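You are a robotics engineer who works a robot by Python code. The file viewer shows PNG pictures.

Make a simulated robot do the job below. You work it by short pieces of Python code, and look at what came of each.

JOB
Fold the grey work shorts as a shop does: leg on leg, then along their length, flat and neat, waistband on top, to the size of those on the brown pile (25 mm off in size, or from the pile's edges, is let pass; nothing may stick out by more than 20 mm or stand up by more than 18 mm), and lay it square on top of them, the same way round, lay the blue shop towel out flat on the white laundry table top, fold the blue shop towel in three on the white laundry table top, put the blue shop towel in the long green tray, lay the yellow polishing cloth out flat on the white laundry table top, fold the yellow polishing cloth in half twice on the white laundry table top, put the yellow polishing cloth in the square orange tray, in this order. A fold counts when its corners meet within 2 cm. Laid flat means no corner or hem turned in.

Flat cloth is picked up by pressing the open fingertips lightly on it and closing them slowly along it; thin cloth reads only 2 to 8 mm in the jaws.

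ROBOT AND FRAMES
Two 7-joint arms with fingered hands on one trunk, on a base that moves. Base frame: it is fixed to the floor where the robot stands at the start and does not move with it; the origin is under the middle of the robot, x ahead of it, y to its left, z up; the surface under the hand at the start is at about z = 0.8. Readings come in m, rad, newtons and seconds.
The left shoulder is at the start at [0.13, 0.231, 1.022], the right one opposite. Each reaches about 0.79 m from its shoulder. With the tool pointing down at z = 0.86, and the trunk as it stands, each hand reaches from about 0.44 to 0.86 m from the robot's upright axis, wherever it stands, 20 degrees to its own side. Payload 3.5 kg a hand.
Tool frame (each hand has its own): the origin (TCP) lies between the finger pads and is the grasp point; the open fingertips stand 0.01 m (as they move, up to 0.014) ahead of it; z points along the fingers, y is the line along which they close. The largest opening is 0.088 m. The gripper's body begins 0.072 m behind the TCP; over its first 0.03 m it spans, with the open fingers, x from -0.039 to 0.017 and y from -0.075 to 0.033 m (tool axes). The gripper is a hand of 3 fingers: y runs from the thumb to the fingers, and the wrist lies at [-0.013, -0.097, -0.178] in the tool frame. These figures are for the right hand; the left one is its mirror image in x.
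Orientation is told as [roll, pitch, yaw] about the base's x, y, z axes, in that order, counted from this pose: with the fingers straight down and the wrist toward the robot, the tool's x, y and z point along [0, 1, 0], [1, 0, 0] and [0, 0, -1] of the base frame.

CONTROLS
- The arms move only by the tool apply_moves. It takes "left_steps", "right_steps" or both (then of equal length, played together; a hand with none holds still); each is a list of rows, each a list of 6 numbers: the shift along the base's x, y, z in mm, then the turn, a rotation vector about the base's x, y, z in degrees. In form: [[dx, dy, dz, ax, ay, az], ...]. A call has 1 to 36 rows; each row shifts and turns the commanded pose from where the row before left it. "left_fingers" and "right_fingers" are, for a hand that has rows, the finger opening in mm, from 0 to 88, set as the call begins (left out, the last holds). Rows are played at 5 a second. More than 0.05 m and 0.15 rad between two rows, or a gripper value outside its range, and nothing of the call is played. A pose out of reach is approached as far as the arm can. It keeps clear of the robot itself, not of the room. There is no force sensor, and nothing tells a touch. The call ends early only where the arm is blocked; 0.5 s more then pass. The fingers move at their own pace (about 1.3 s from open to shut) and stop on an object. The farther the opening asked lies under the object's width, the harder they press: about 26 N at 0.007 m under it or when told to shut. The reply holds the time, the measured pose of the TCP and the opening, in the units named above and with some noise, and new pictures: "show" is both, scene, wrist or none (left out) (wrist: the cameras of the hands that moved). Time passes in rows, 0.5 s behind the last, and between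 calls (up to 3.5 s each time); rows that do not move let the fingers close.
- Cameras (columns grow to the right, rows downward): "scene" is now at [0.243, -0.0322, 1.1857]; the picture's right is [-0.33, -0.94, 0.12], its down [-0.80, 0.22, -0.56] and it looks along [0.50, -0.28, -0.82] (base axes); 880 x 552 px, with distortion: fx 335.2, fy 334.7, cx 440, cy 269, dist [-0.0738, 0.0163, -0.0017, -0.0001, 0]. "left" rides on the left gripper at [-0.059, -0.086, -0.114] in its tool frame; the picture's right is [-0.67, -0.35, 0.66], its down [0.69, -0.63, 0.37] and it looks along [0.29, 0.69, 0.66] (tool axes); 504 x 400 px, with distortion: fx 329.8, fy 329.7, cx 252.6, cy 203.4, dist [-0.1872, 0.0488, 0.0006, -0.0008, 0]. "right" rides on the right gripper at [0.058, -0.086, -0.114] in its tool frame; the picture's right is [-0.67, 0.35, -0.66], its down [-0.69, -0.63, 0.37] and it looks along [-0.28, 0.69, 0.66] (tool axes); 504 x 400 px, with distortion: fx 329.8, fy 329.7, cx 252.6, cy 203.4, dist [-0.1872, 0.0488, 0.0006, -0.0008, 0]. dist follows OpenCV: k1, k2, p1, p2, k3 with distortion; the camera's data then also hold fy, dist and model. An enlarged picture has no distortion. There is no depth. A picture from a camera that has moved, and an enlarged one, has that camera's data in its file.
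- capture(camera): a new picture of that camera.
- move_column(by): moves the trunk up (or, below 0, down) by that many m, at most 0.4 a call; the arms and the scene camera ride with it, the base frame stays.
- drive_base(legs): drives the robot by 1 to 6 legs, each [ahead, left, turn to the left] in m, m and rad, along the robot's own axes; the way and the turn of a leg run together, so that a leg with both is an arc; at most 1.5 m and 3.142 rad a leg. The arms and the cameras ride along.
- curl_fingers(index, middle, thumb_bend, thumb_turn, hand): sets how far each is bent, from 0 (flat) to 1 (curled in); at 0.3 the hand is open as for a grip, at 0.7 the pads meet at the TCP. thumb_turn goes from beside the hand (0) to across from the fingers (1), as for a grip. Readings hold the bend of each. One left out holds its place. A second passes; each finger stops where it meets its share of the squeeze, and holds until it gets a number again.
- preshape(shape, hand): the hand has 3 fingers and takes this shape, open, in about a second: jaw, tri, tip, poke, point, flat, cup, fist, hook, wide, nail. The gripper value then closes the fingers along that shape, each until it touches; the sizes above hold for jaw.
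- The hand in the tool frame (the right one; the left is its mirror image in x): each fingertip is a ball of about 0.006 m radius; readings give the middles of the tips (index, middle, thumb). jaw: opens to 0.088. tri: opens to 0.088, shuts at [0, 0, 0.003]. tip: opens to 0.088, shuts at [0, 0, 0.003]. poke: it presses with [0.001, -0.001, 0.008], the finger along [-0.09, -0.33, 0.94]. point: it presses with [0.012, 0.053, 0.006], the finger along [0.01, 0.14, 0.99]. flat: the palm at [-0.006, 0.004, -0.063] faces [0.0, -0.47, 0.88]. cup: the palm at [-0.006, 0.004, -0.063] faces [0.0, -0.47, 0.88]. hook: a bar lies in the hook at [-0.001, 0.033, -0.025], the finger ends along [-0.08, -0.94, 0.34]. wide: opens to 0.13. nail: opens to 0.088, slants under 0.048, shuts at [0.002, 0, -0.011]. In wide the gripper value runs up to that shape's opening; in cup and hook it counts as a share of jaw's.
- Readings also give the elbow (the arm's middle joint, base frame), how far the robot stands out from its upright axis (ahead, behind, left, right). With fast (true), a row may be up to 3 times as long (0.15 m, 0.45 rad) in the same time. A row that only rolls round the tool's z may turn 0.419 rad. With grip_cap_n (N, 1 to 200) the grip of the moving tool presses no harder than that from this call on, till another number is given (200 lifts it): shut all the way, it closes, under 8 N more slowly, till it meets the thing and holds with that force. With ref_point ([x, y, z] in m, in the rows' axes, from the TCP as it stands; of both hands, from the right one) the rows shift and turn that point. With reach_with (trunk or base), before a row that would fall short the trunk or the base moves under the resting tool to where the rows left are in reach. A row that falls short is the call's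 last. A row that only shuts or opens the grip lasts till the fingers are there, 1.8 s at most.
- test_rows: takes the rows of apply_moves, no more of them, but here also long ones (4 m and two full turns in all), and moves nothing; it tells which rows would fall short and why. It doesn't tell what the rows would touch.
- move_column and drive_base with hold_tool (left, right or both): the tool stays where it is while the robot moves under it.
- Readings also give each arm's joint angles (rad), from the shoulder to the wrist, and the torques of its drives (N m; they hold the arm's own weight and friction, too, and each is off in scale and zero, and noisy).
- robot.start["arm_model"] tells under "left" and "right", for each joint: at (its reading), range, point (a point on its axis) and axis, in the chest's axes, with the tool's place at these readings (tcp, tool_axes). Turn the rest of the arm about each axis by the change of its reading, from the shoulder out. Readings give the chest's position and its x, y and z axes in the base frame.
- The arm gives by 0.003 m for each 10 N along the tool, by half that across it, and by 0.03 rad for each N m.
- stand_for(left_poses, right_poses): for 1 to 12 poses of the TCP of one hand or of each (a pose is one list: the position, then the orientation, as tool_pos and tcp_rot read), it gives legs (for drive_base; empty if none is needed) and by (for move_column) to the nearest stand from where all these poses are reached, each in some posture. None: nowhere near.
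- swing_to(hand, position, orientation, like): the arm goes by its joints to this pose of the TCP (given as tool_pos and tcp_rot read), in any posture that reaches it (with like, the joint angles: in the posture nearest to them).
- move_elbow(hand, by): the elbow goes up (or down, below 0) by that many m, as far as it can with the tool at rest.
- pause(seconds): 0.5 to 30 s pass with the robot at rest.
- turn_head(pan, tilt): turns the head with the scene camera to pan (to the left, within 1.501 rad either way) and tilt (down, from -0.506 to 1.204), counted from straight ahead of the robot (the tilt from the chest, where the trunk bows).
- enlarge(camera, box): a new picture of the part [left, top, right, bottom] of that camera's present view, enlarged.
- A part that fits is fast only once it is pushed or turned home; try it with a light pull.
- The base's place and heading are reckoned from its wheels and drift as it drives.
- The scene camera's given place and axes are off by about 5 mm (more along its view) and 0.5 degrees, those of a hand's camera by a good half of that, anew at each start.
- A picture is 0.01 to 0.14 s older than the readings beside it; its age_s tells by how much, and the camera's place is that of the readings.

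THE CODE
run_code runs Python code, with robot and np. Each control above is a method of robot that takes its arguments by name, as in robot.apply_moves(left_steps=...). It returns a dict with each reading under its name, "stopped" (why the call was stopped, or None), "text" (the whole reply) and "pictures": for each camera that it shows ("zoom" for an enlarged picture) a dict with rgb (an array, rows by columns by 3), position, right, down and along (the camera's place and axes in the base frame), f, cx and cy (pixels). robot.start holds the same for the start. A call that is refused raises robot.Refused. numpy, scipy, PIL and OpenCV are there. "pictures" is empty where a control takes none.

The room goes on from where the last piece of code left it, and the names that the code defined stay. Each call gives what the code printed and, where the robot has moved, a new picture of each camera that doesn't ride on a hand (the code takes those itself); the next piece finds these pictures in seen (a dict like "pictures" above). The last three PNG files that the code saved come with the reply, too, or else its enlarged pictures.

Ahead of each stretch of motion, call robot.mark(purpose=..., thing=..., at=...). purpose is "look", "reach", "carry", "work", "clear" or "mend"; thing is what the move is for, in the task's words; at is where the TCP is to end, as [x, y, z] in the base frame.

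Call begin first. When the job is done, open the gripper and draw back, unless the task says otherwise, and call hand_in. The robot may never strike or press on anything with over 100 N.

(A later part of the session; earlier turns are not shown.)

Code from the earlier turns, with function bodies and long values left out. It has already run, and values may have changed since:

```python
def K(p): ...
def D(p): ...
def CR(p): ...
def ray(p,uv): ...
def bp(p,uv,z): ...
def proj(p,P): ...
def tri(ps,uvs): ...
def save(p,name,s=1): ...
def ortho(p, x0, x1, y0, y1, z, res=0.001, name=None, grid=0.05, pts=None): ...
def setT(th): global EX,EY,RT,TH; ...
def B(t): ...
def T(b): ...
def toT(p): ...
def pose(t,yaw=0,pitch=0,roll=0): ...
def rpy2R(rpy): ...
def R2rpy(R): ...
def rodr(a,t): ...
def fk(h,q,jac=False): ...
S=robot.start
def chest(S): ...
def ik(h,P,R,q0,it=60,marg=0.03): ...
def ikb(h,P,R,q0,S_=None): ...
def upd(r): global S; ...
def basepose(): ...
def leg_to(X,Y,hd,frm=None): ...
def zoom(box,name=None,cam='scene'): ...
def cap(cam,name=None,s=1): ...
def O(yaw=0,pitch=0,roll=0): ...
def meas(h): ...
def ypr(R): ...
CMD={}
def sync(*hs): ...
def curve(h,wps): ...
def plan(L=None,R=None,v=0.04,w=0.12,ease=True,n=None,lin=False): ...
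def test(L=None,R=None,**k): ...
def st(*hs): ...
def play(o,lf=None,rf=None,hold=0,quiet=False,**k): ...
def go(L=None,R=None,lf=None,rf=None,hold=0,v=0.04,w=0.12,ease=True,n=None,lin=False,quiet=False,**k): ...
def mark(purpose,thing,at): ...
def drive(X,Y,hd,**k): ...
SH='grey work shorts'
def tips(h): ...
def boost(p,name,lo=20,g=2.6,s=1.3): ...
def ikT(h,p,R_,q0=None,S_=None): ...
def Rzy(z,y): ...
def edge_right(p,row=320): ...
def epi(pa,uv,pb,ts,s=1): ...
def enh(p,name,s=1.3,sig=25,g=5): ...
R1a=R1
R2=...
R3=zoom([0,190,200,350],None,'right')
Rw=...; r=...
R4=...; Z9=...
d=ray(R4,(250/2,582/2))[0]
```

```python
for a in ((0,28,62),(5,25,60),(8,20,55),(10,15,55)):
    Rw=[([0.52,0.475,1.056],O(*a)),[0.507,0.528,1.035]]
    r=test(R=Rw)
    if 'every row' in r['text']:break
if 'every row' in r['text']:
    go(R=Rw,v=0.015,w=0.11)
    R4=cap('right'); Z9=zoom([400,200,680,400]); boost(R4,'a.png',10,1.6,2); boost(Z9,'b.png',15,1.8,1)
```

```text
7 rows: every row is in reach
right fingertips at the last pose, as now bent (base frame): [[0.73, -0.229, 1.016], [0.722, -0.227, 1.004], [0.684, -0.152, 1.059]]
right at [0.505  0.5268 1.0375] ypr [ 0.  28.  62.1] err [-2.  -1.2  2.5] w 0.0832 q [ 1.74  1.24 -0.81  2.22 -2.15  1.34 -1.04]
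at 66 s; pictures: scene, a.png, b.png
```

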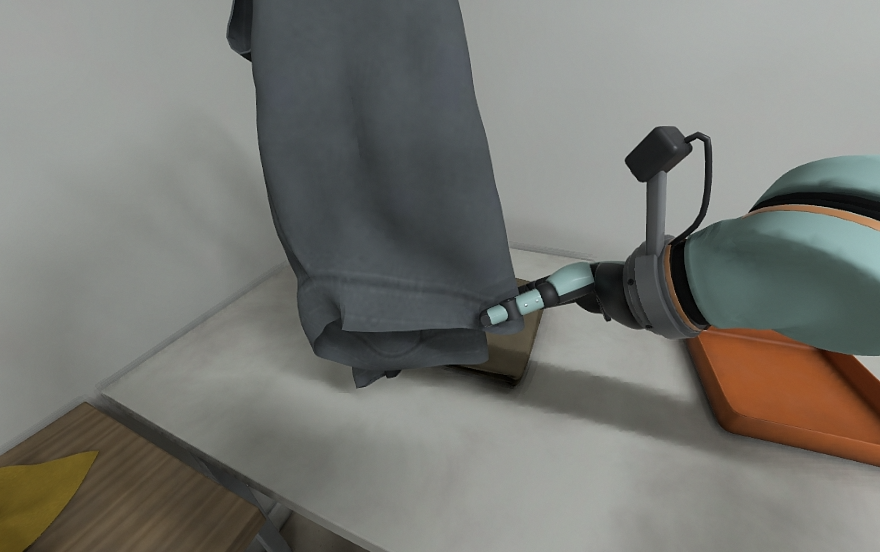

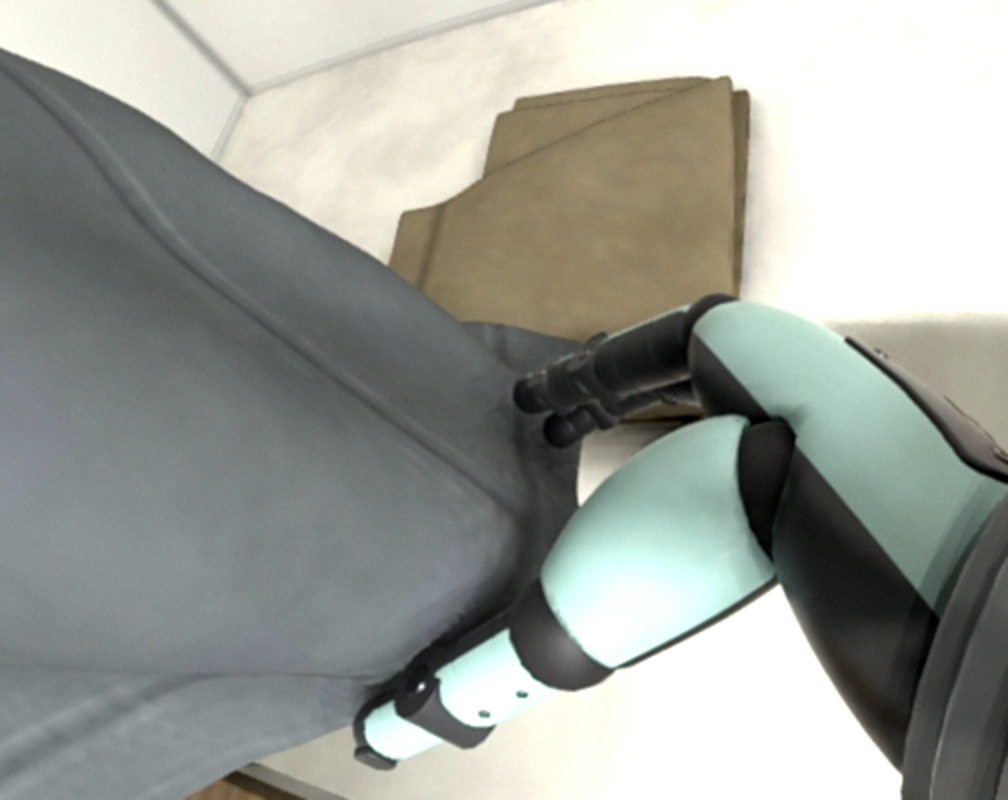

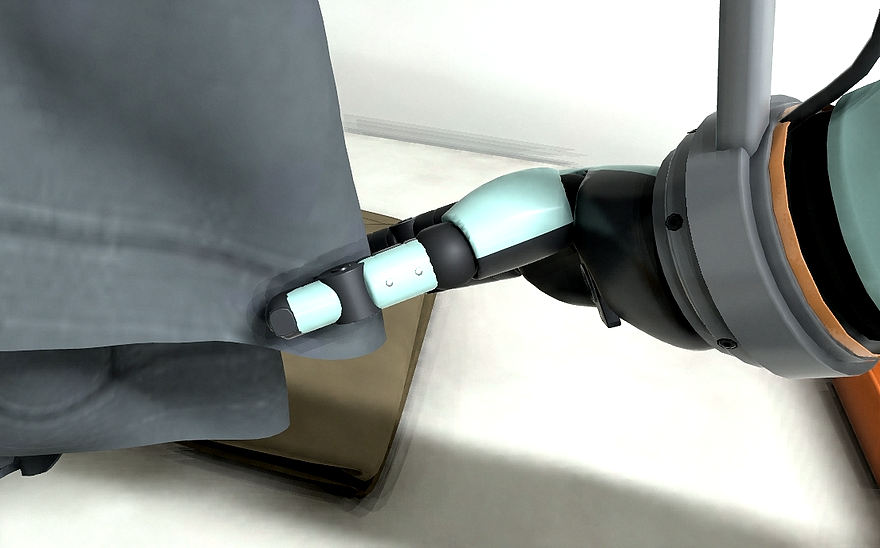

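```python
go(R=[[0.507,0.539,1.037]],rf=0,n=3,hold=5)
print(S['right_fingertips'])
R4=cap('right'); Z9=zoom([400,200,680,400]); boost(R4,'a.png',10,1.6,2); boost(Z9,'b.png',15,1.8,1)
```

```text
right at [0.5061 0.5383 1.039 ] ypr [ 0.  28.1 62.1] err [-0.9 -0.7  2. ] w 0.0311 q [ 1.77  1.2  -0.83  2.2  -2.17  1.35 -1.03]
[[0.0048, 0.0201, 0.0034], [-0.0092, 0.0213, 0.0035], [-0.0008, -0.0222, 0.003]]
at 68 s; pictures: scene, a.png, b.png
```

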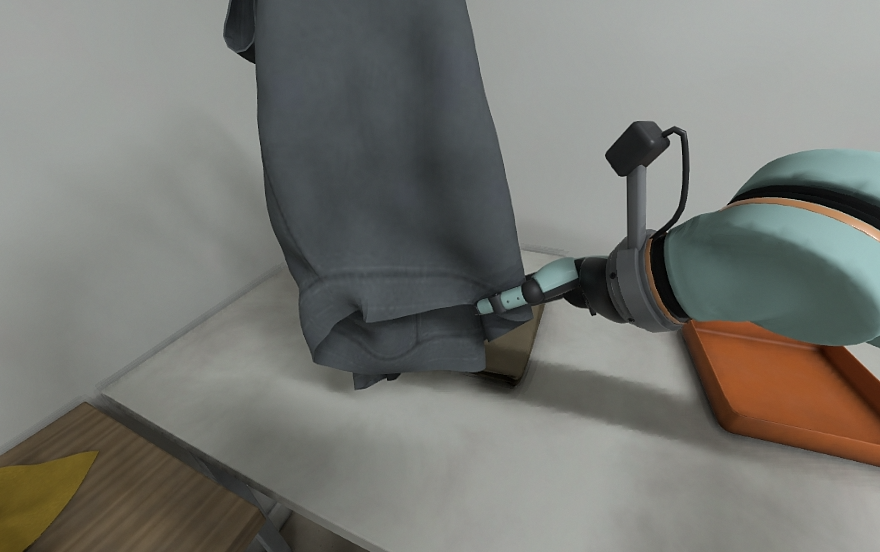

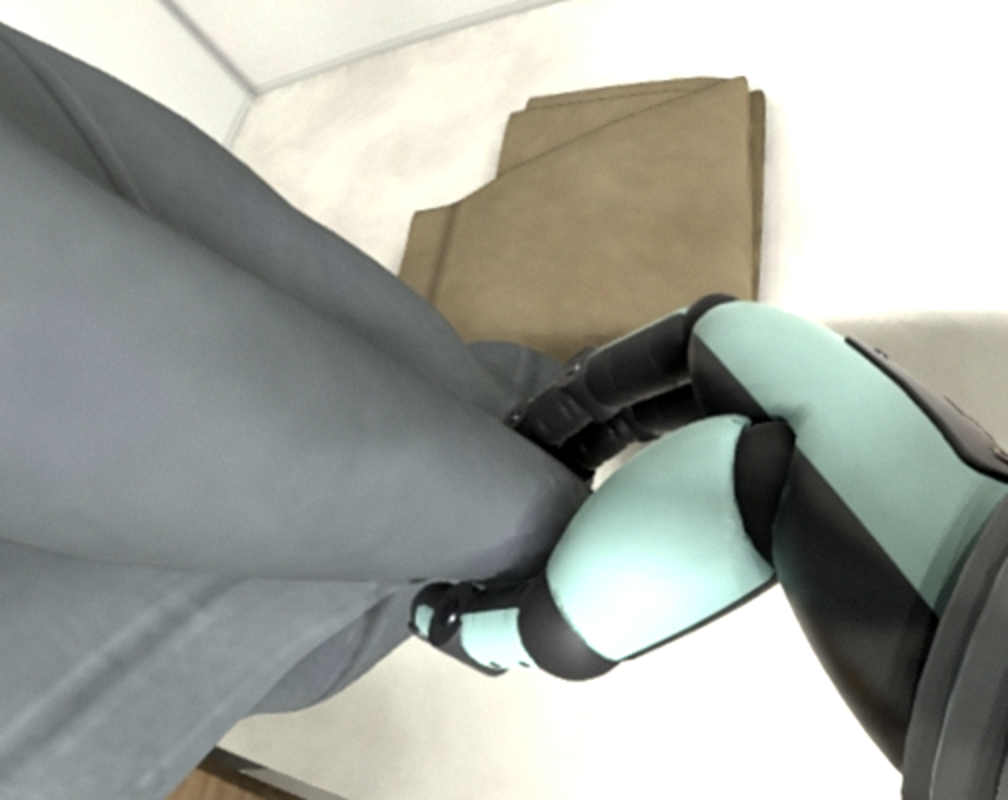

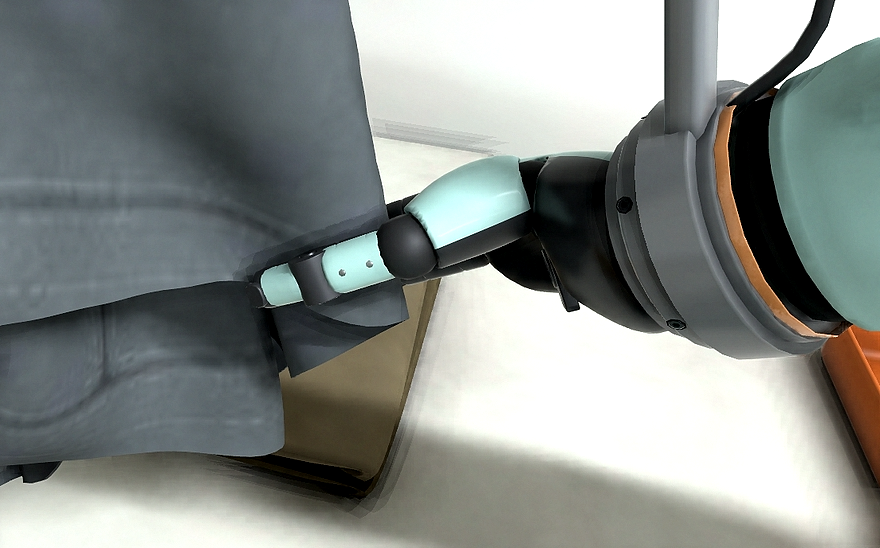

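```python
go(R=[CMD['right']],rf=0,grip_cap_n=200)
print(S['t'],S['right_fingertips'],S['right_bend'])
R4=cap('right'); Z9=zoom([400,200,680,400]); boost(R4,'a.png',10,1.6,2); boost(Z9,'b.png',15,1.8,1)
```

```text
right at [0.5062 0.5383 1.039 ] ypr [ 0.  28.1 62.1] err [-0.8 -0.7  2. ] w 0.0001 q [ 1.77  1.2  -0.83  2.2  -2.17  1.35 -1.03]
72.1 [[0.0058, 0.0021, 0.003], [-0.0084, 0.0005, 0.0039], [0.0, -0.0073, 0.0028]] [0.7, 0.72, 0.7, 1.0]
at 72 s; pictures: scene, a.png, b.png
```

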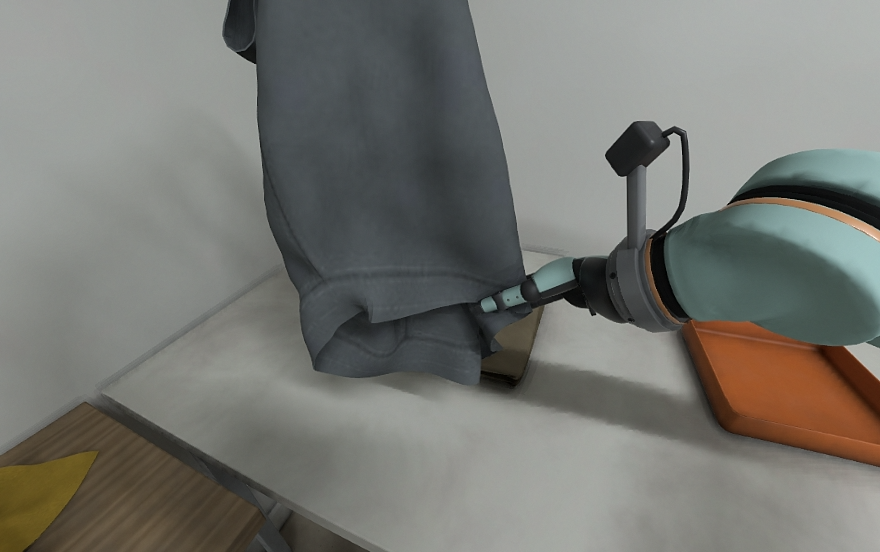

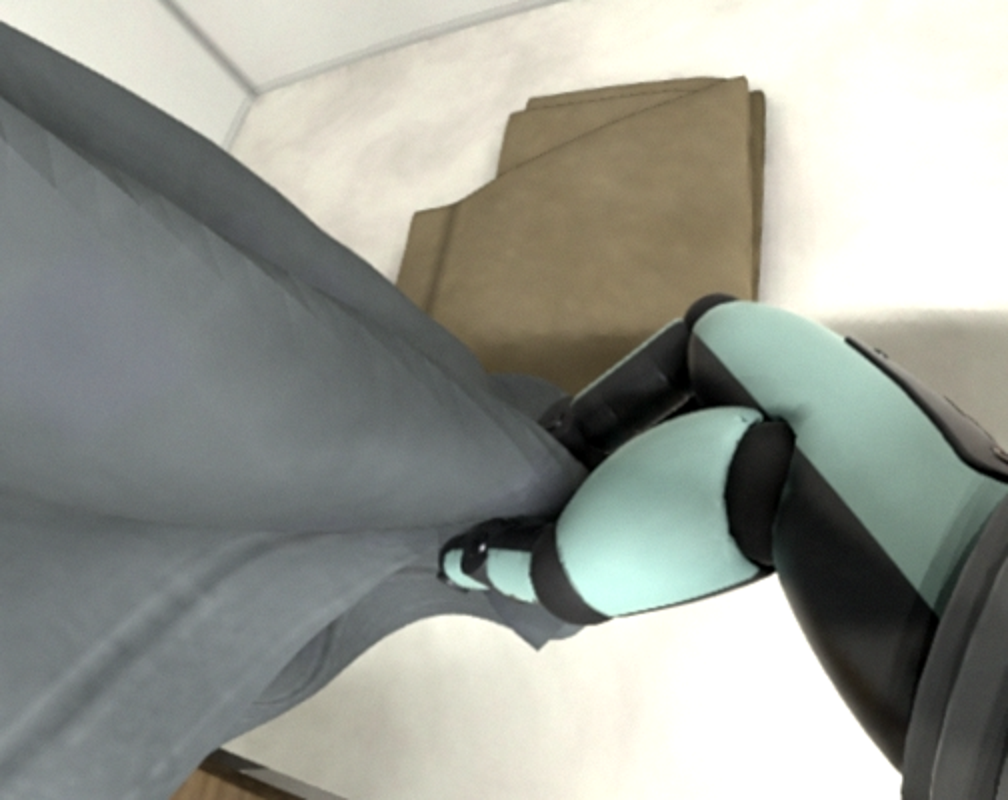

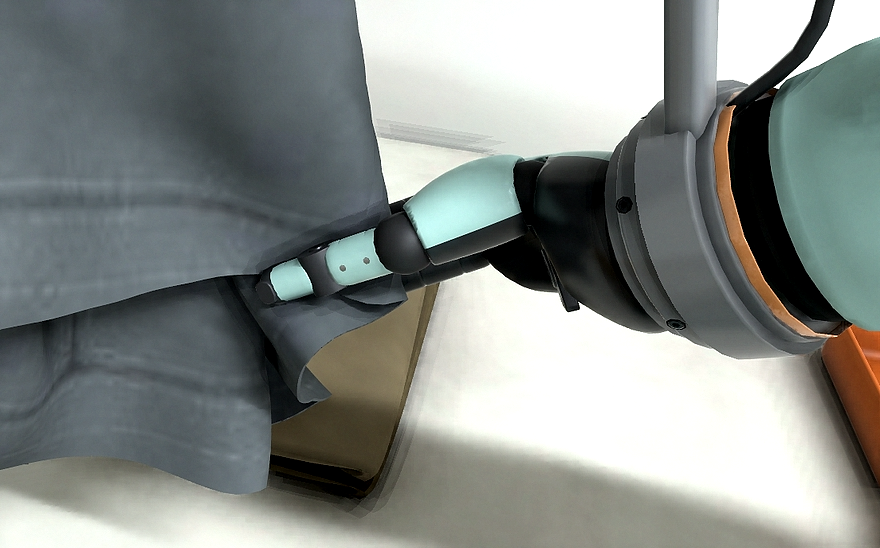

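```python
for oe in ((15,-45,0),(20,-55,0),(10,-60,10)):
    Rw=[([0.54,0.46,1.12],O(5,10,45)),([0.56,0.40,1.27],O(10,-22,20)),([0.56,0.40,1.42],O(*oe))]
    Lw=[([0.50,0.71,1.41],O(15,-60)),([0.50,0.72,1.26],O(15,-45)),([0.52,0.62,1.10],O(10,-25))]
    r=test(L=Lw,R=Rw,v=0.03)
```

```text
18 rows: every row is in reach
left fingertips at the last pose, as now bent (base frame): [[0.793, -0.167, 1.101], [0.801, -0.153, 1.097], [0.79, -0.156, 1.096]]
right fingertips at the last pose, as now bent (base frame): [[0.624, -0.297, 1.42], [0.612, -0.307, 1.42], [0.615, -0.297, 1.415]]
18 rows: every row is in reach
left fingertips at the last pose, as now bent (base frame): [[0.793, -0.167, 1.101], [0.801, -0.153, 1.097], [0.79, -0.156, 1.096]]
right fingertips at the last pose, as now bent (base frame): [[0.624, -0.297, 1.421], [0.613, -0.308, 1.42], [0.616, -0.298, 1.414]]
18 rows: every row is in reach
left fingertips at the last pose, as now bent (base frame): [[0.793, -0.167, 1.101], [0.801, -0.153, 1.097], [0.79, -0.156, 1.096]]
right fingertips at the last pose, as now bent (base frame): [[0.624, -0.297, 1.422], [0.613, -0.308, 1.419], [0.617, -0.298, 1.414]]
at 75 s; pictures: scene
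```

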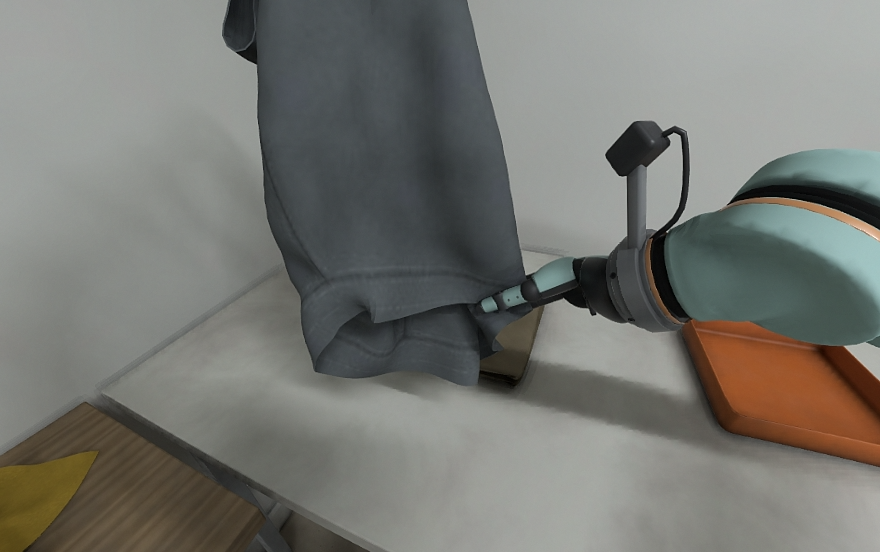

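```python
Rw=[([0.54,0.47,1.12],O(5,10,45)),([0.56,0.40,1.26],O(10,-18,20)),([0.56,0.37,1.38],O(12,-38,5))]
Lw=[([0.50,0.68,1.43],O(15,-62)),([0.51,0.73,1.36],O(15,-55)),([0.52,0.74,1.30],O(15,-45))]
r=test(L=Lw,R=Rw,v=0.025)
if 'every row' in r['text']:
    mark('work',SH,[0.56,0.37,1.38])
    go(L=Lw,R=Rw,v=0.025)
    R4=cap('right'); boost(R4,'a.png',10,1.6,2)
```

```text
17 rows: every row is in reach
left fingertips at the last pose, as now bent (base frame): [[0.899, -0.109, 1.303], [0.907, -0.096, 1.297], [0.896, -0.101, 1.295]]
right fingertips at the last pose, as now bent (base frame): [[0.597, -0.311, 1.38], [0.586, -0.321, 1.379], [0.589, -0.311, 1.375]]
left at [0.5182 0.7416 1.3014] ypr [ 14.6 -44.9   0.3] err [-1.8  1.6  1.4] w 0.0001 q [ 2.27  1.18 -0.82  1.69  1.51 -1.75  1.41]
right at [0.5585 0.3685 1.3806] ypr [ 12.1 -38.1   4.8] err [-1.5 -1.5  0.6] w 0.0001 q [ 2.85  1.25 -1.28  1.48 -2.47  1.94 -2.89]
at 79 s; pictures: scene, a.png
```

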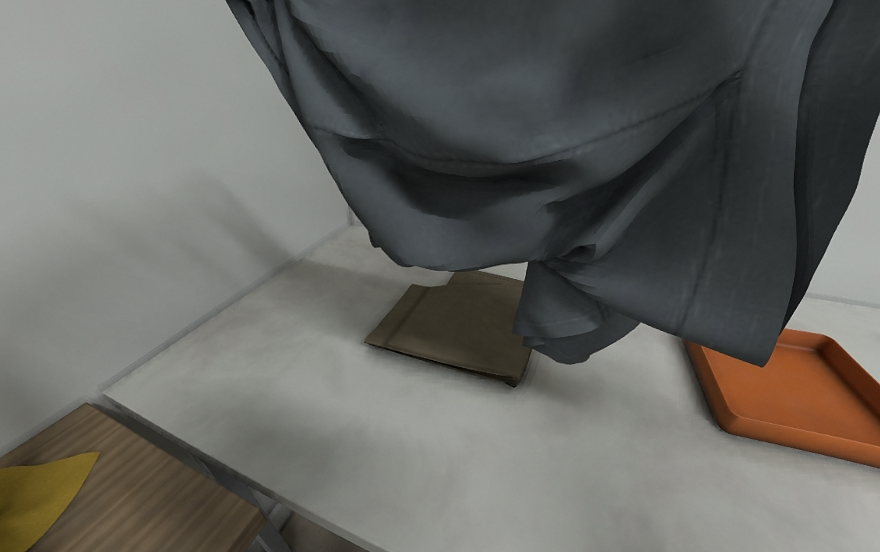

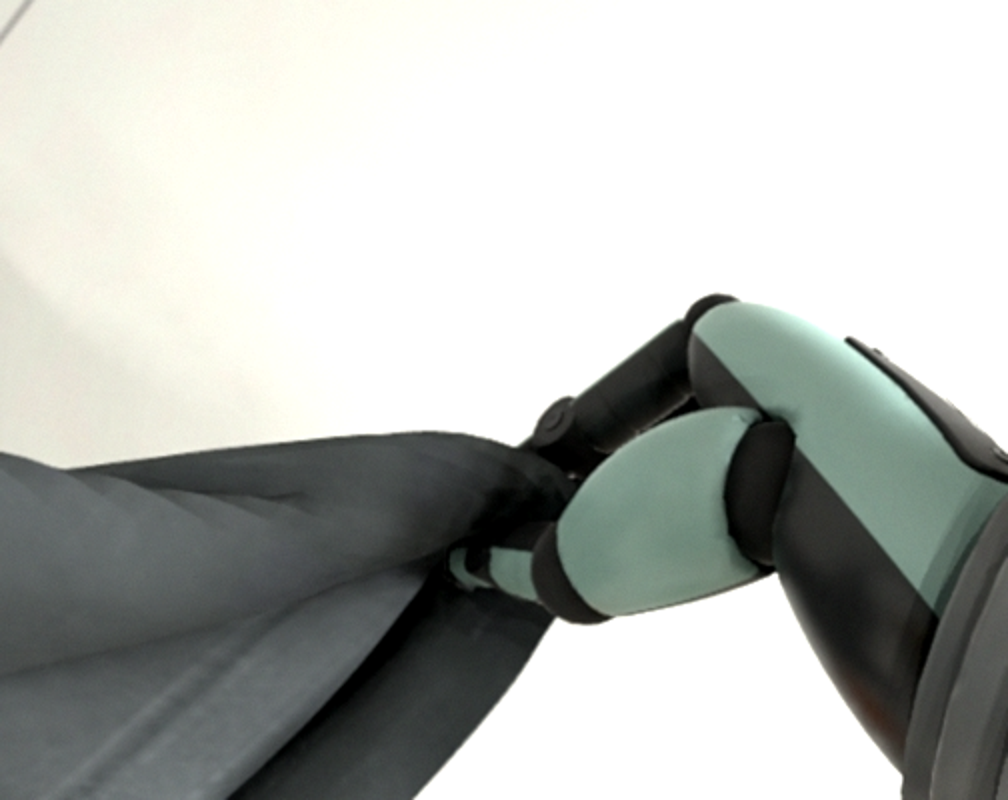

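```python
mark('look',SH,CMD['right'][0])
r=upd(robot.turn_head(pan=0.1,tilt=-0.35))
P5=cap('scene'); boost(P5,'a.png',10,2.0,1.4)
L3=cap('left'); boost(L3,'b.png',5,2.2,2)
```

```text
at 81 s; pictures: scene, a.png, b.png
```

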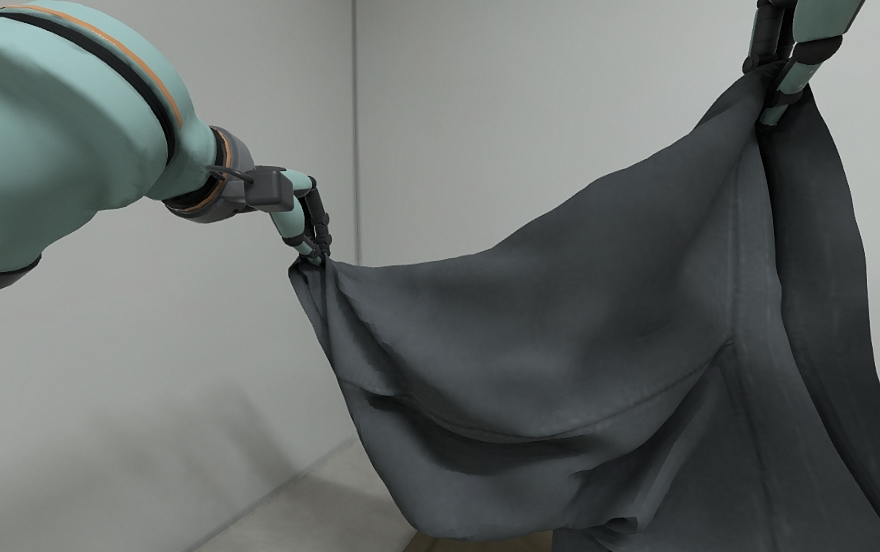

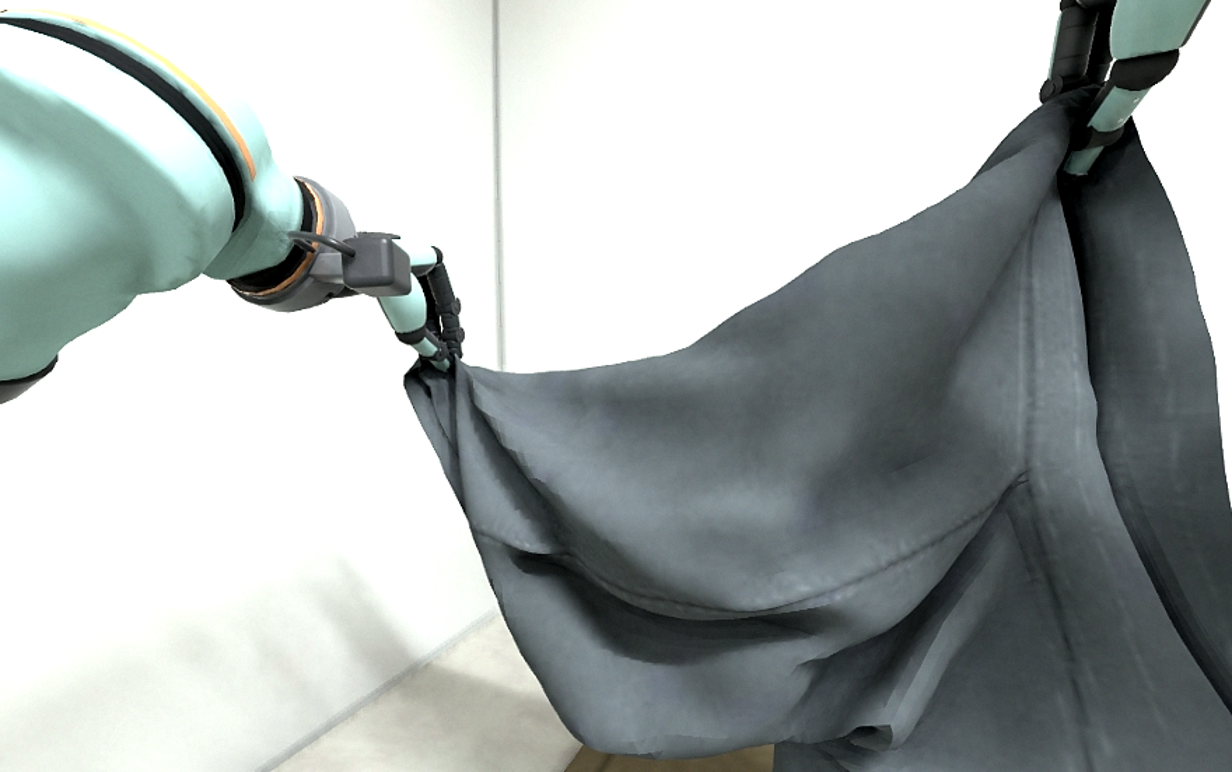

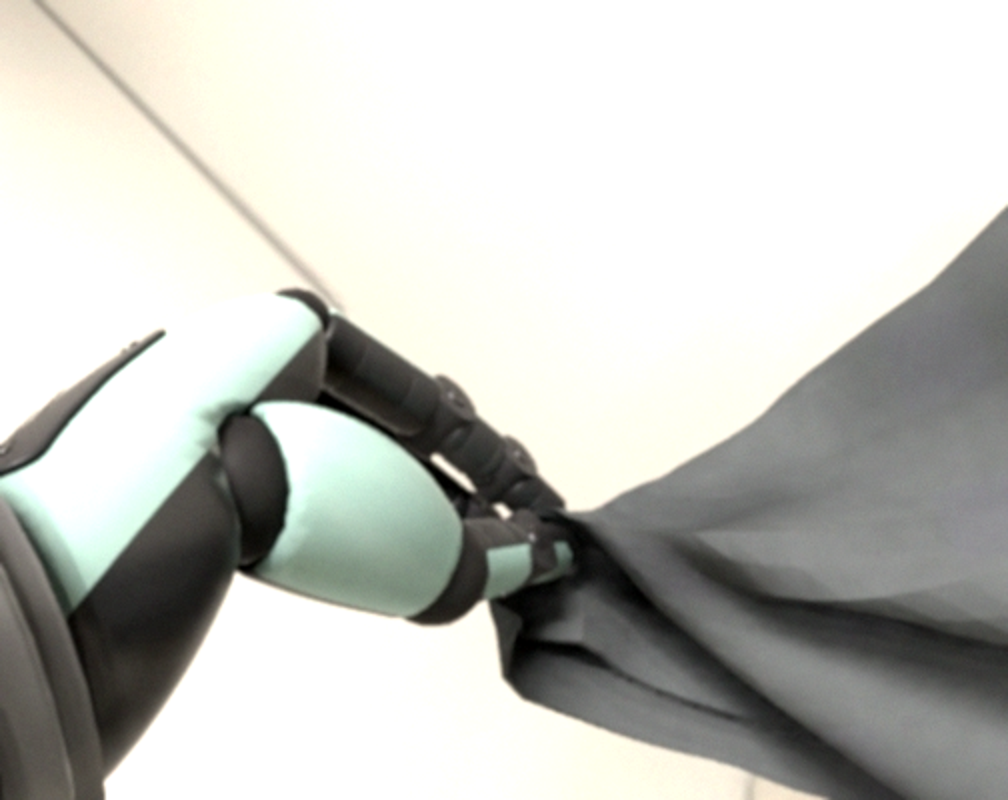

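```python
Rw=[([0.57,0.42,1.42],O(14,-48,2)),([0.57,0.47,1.45],O(15,-55,0))]
Lw=[([0.53,0.72,1.18],O(15,-35,-10)),([0.54,0.63,1.07],O(15,-20,-30))]
r=test(L=Lw+[([0.52,0.76,1.07],O(5,0,-60))],R=Rw+[Rw[-1]],v=0.025)
if 'every row' in r['text']:
    mark('work',SH,[0.54,0.63,1.07])
    upd(robot.turn_head(pan=0.1,tilt=0.15))
    go(L=Lw,R=Rw,v=0.025)
    go(L=[CMD['left']],lf=88)
    go(L=[([0.52,0.76,1.07],O(5,0,-60))],v=0.03)
    L3=cap('left'); boost(L3,'b.png',5,1.8,2)
```

```text
18 rows: every row is in reach
left fingertips at the last pose, as now bent (base frame): [[0.915, -0.099, 1.074], [0.916, -0.09, 1.06], [0.91, -0.089, 1.07]]
right fingertips at the last pose, as now bent (base frame): [[0.69, -0.273, 1.451], [0.678, -0.283, 1.45], [0.682, -0.275, 1.445]]
left at [0.5394 0.6334 1.0721] ypr [ 14.9 -19.9 -29.9] err [-0.6  3.4  2.1] w 0.0001 q [ 1.83  1.17 -0.84  2.04  1.5  -1.35  1.81]
right at [0.5694 0.4691 1.4508] ypr [ 14.8 -55.2  -0.1] err [-0.6 -0.9  0.8] w 0.0001 q [ 2.86  0.94 -1.3   1.23 -2.67  1.7  -2.76]
left at [0.5412 0.6319 1.0716] ypr [ 14.9 -19.9 -29.9] err [1.2 1.9 1.6] w 0.0817 q [ 1.83  1.17 -0.84  2.03  1.5  -1.35  1.81]
left at [0.5181 0.7618 1.0734] ypr [  5.1  -0.2 -60.1] err [-1.9  1.8  3.4] w 0.0817 q [ 1.42  1.33 -0.52  1.58  2.47 -1.2   1.02]
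at 97 s; pictures: scene, b.png
```

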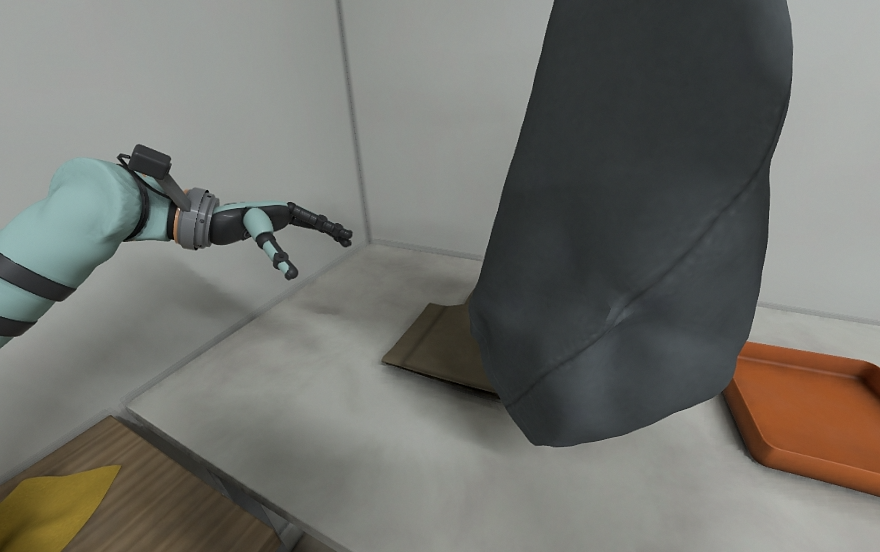

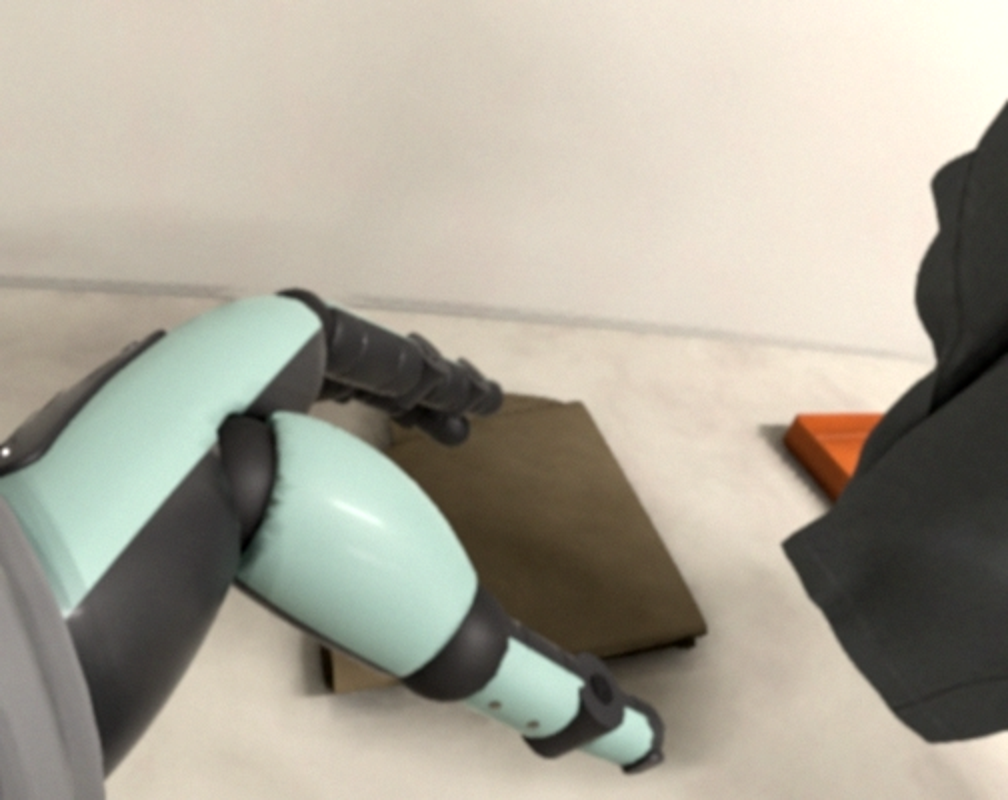

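```python
L3=cap('left'); P5=cap('scene'); L4=zoom([330,40,504,400],None,'left')
boost(L4,'a.png',5,3.2,1.8); boost(L3,'b.png',5,2.2,2); boost(P5,'c.png',10,2.5,1.2)
```

```text
at 100 s; pictures: a.png, b.png, c.png
```

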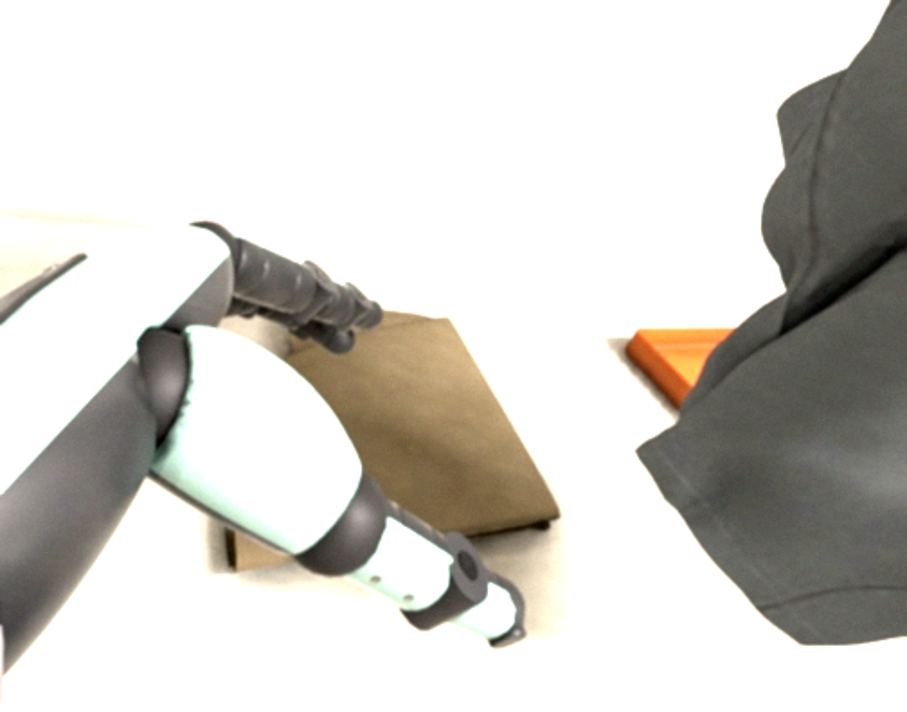

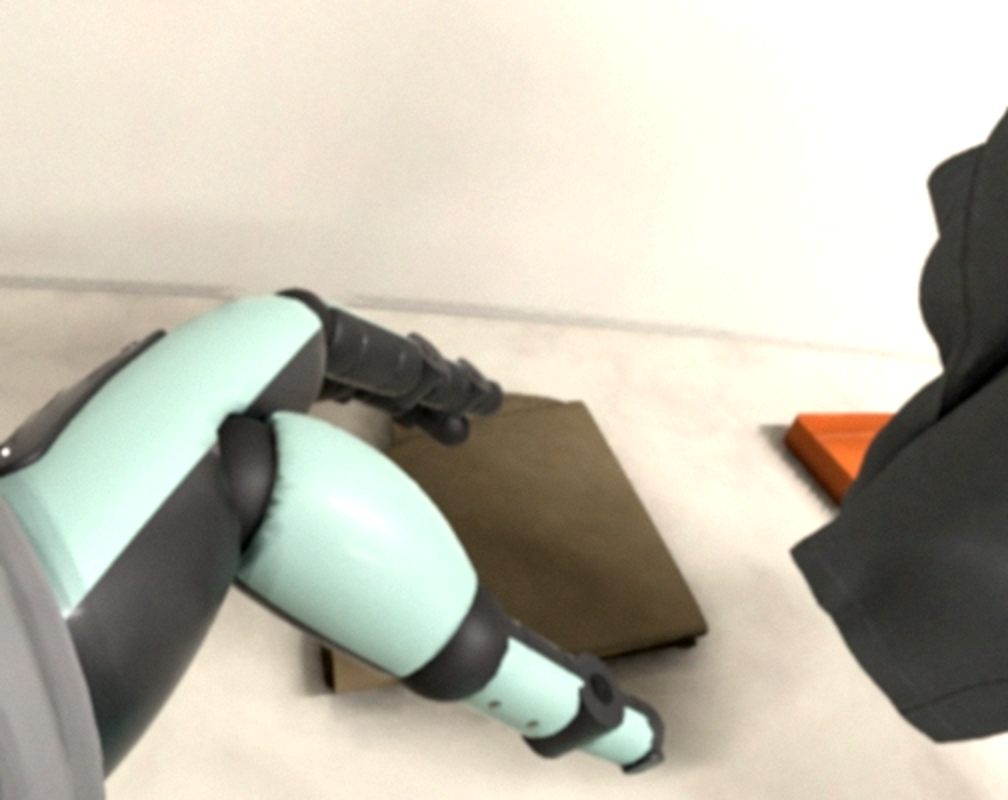

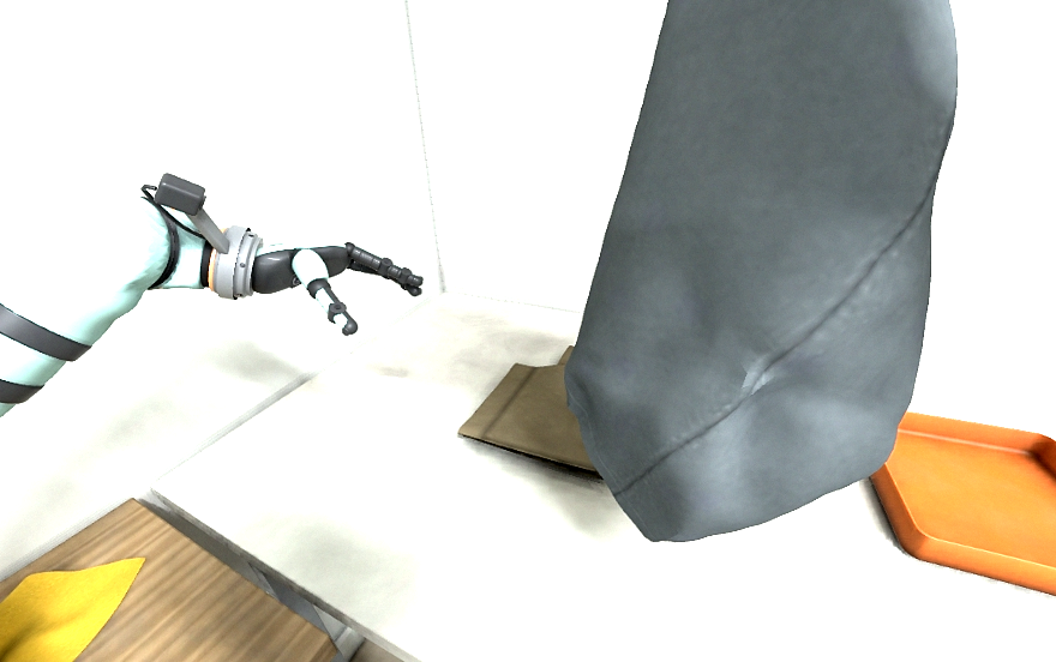

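```python
Z10=zoom([440,270,680,460]); L4=zoom([370,240,504,390],None,'left')
boost(Z10,'a.png',10,2.8,1.2); boost(L4,'b.png',5,3.2,1.8)
print(tri([P5,L3],[(615/1.2,497/1.2),(908/2,708/2)]))
print(tri([P5,L3],[(655/1.2,541/1.2),(940/2,742/2)]))
print(tri([P5,L3],[(566/1.2,372/1.2),(791/2,551/2)]),tri([P5,L3],[(568/1.2,403/1.2),(791/2,551/2)]))
```

```text
(array([0.49  , 0.5249, 0.9483]), [1.0190892424896585, 1.0083342212814648])
(array([0.4756, 0.4883, 0.9264]), [1.2830175465270113, 1.1457576200352912])
(array([0.5596, 0.5962, 1.0046]), [3.5306320608359854, 4.473826633567573]) (array([0.5578, 0.5874, 0.9862]), [7.738102919792733, 9.426066694012695])
at 102 s; pictures: a.png, b.png
```

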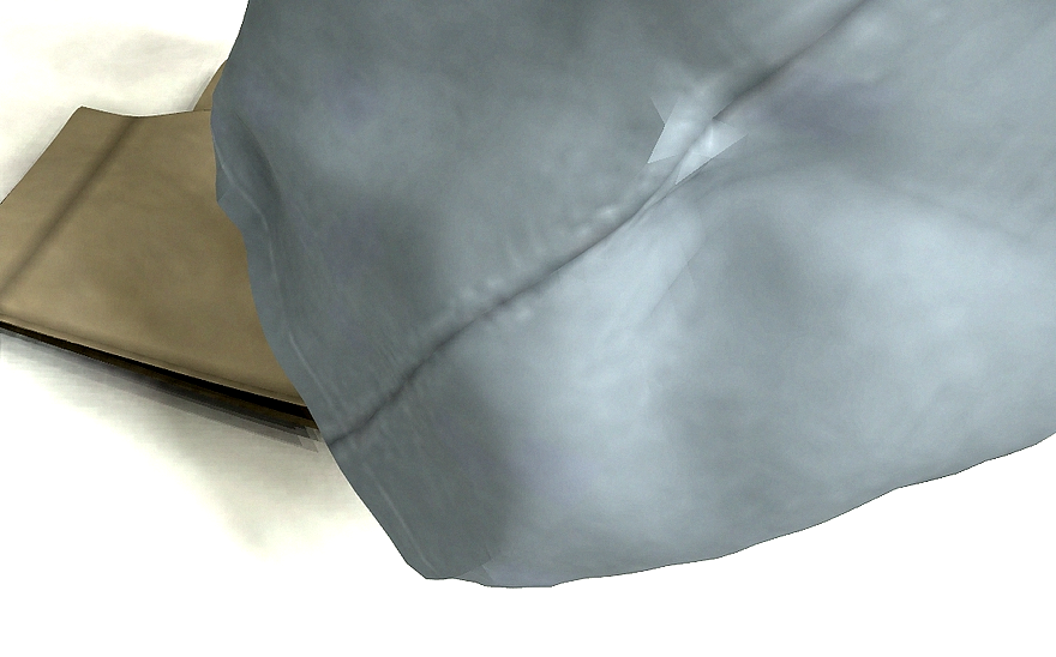

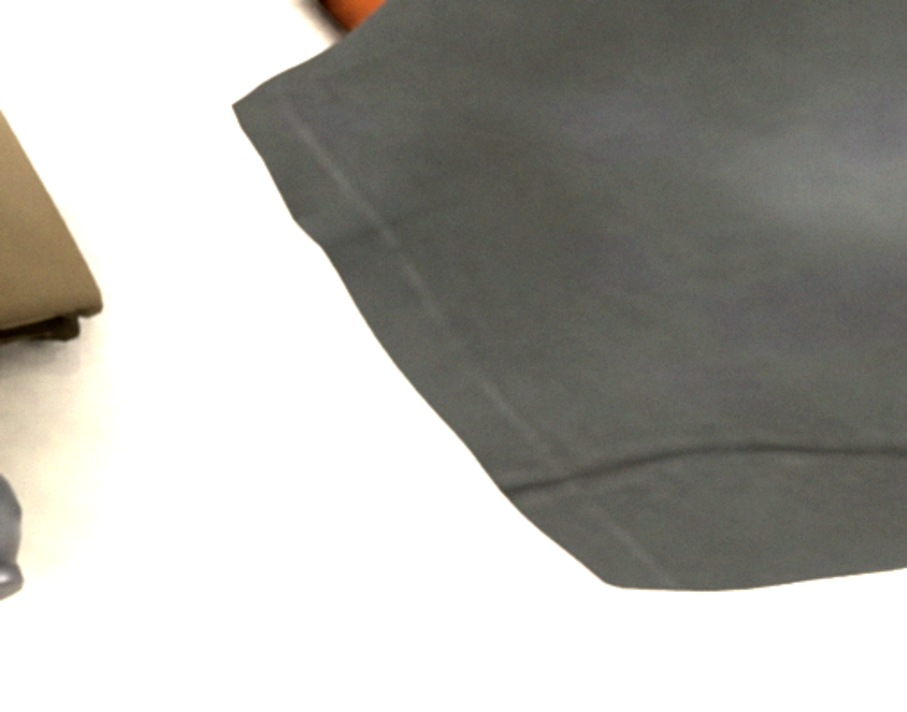

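```python
for a,b in [((438,348),(680,452)),((560,270),(900,452))]:
    print(tri([Z10,L4],[np.array(a)/1.2,np.array(b)/1.8]))
print(tri([Z10,L4],[np.array((328,442))/1.2,np.array((507,492))/1.8]))
Hs=np.array([0.49,0.52,0.968])
for sh in ([0,0,0],[0.06,0.03,0],[0.10,0.05,0]):
    for dz in (-0.2,-0.5):
        Rg=Rzy([0.8,-0.55,dz],[0.45,0.73,0.45]); tg=Hs+sh; z=Rg[:,2]
        print(sh,dz,ypr(Rg).round(0),end=' ')
        r=robot.test_rows(**{h+'_steps':o[0].round(3).tolist() for h,o in plan(L=[(tg-0.06*z,Rg),tg+0.025*z],R=[(CMD['right'][0]+sh,O(15,-60,0))]*2).items()}); print(r['text'].split('\n')[0][:150])
```

```text
(array([0.4975, 0.5122, 0.9833]), [36.47845815010172, 32.37361259014385])
(array([0.4861, 0.4891, 1.0179]), [75.1898240592121, 62.630318071866185])
(array([0.4983, 0.536 , 0.9472]), [2.694587183214248, 2.522634971912723])
[0, 0, 0] -0.2 [ 50. -26. -77.] left hand would fall short: row 5, 6, 7, 8 (row 5: joint 4 at its end (1 is at the shoulder); short by 0.005 m and 0.017 rad; another posture of the a
[0, 0, 0] -0.5 [ 44. -21. -61.] left hand would fall short: row 5, 6, 7 (row 5: joint 4 at its end (1 is at the shoulder); short by 0.008 m and 0.035 rad; another posture of the arm 
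[0.06, 0.03, 0] -0.2 [ 50. -26. -77.] every row is in reach
[0.06, 0.03, 0] -0.5 [ 44. -21. -61.] every row is in reach
[0.1, 0.05, 0] -0.2 [ 50. -26. -77.] every row is in reach
[0.1, 0.05, 0] -0.5 [ 44. -21. -61.] every row is in reach
at 104 s; pictures: scene
```

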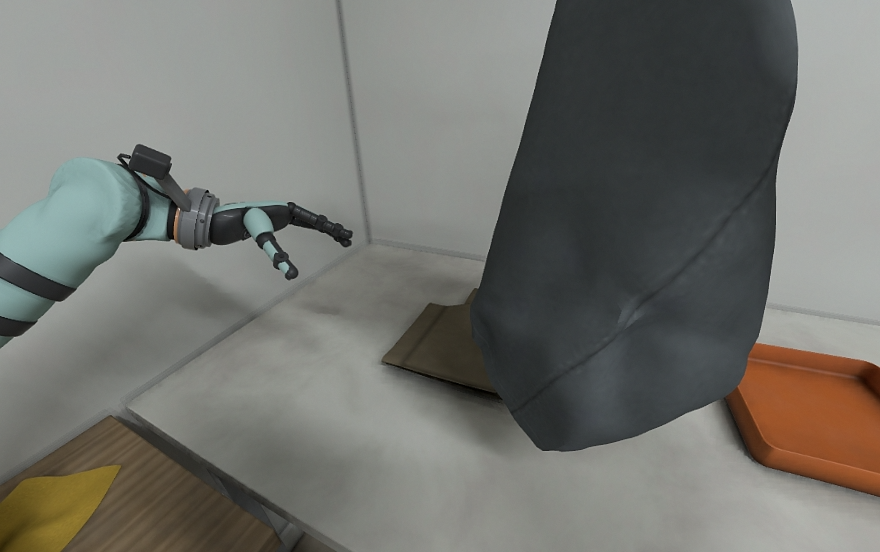

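```python
sh=np.array([0.08,0.04,0]); Rg=Rzy([0.8,-0.55,-0.35],[0.45,0.73,0.45]); tg=np.array([0.494,0.525,0.968])+sh; z=Rg[:,2]
mark('reach',SH,tg+0.02*z)
go(L=[(tg-0.07*z,Rg)],R=[(CMD['right'][0]+sh,O(15,-58,0))],n=12,ease=False,lf=74,hold=3)
L4=cap('left'); Z10=zoom([380,220,680,460]); boost(Z10,'a.png',10,2.5,1.2); boost(L4,'b.png',5,2.2,2)
```

```text
left at [0.5185 0.6015 0.9918] ypr [ 46.2 -23.8 -68.3] err [-1.2 -0.8  0.1] w 0.0762 q [ 1.2   0.86 -0.71  2.41  0.47 -1.56  2.6 ]
right at [0.6471 0.5094 1.4524] ypr [ 15.  -57.8  -0.1] err [-2.9 -0.6  2.4] w 0.0001 q [ 2.78  0.79 -1.36  0.93 -2.6   1.37 -2.69]
at 109 s; pictures: scene, a.png, b.png
```

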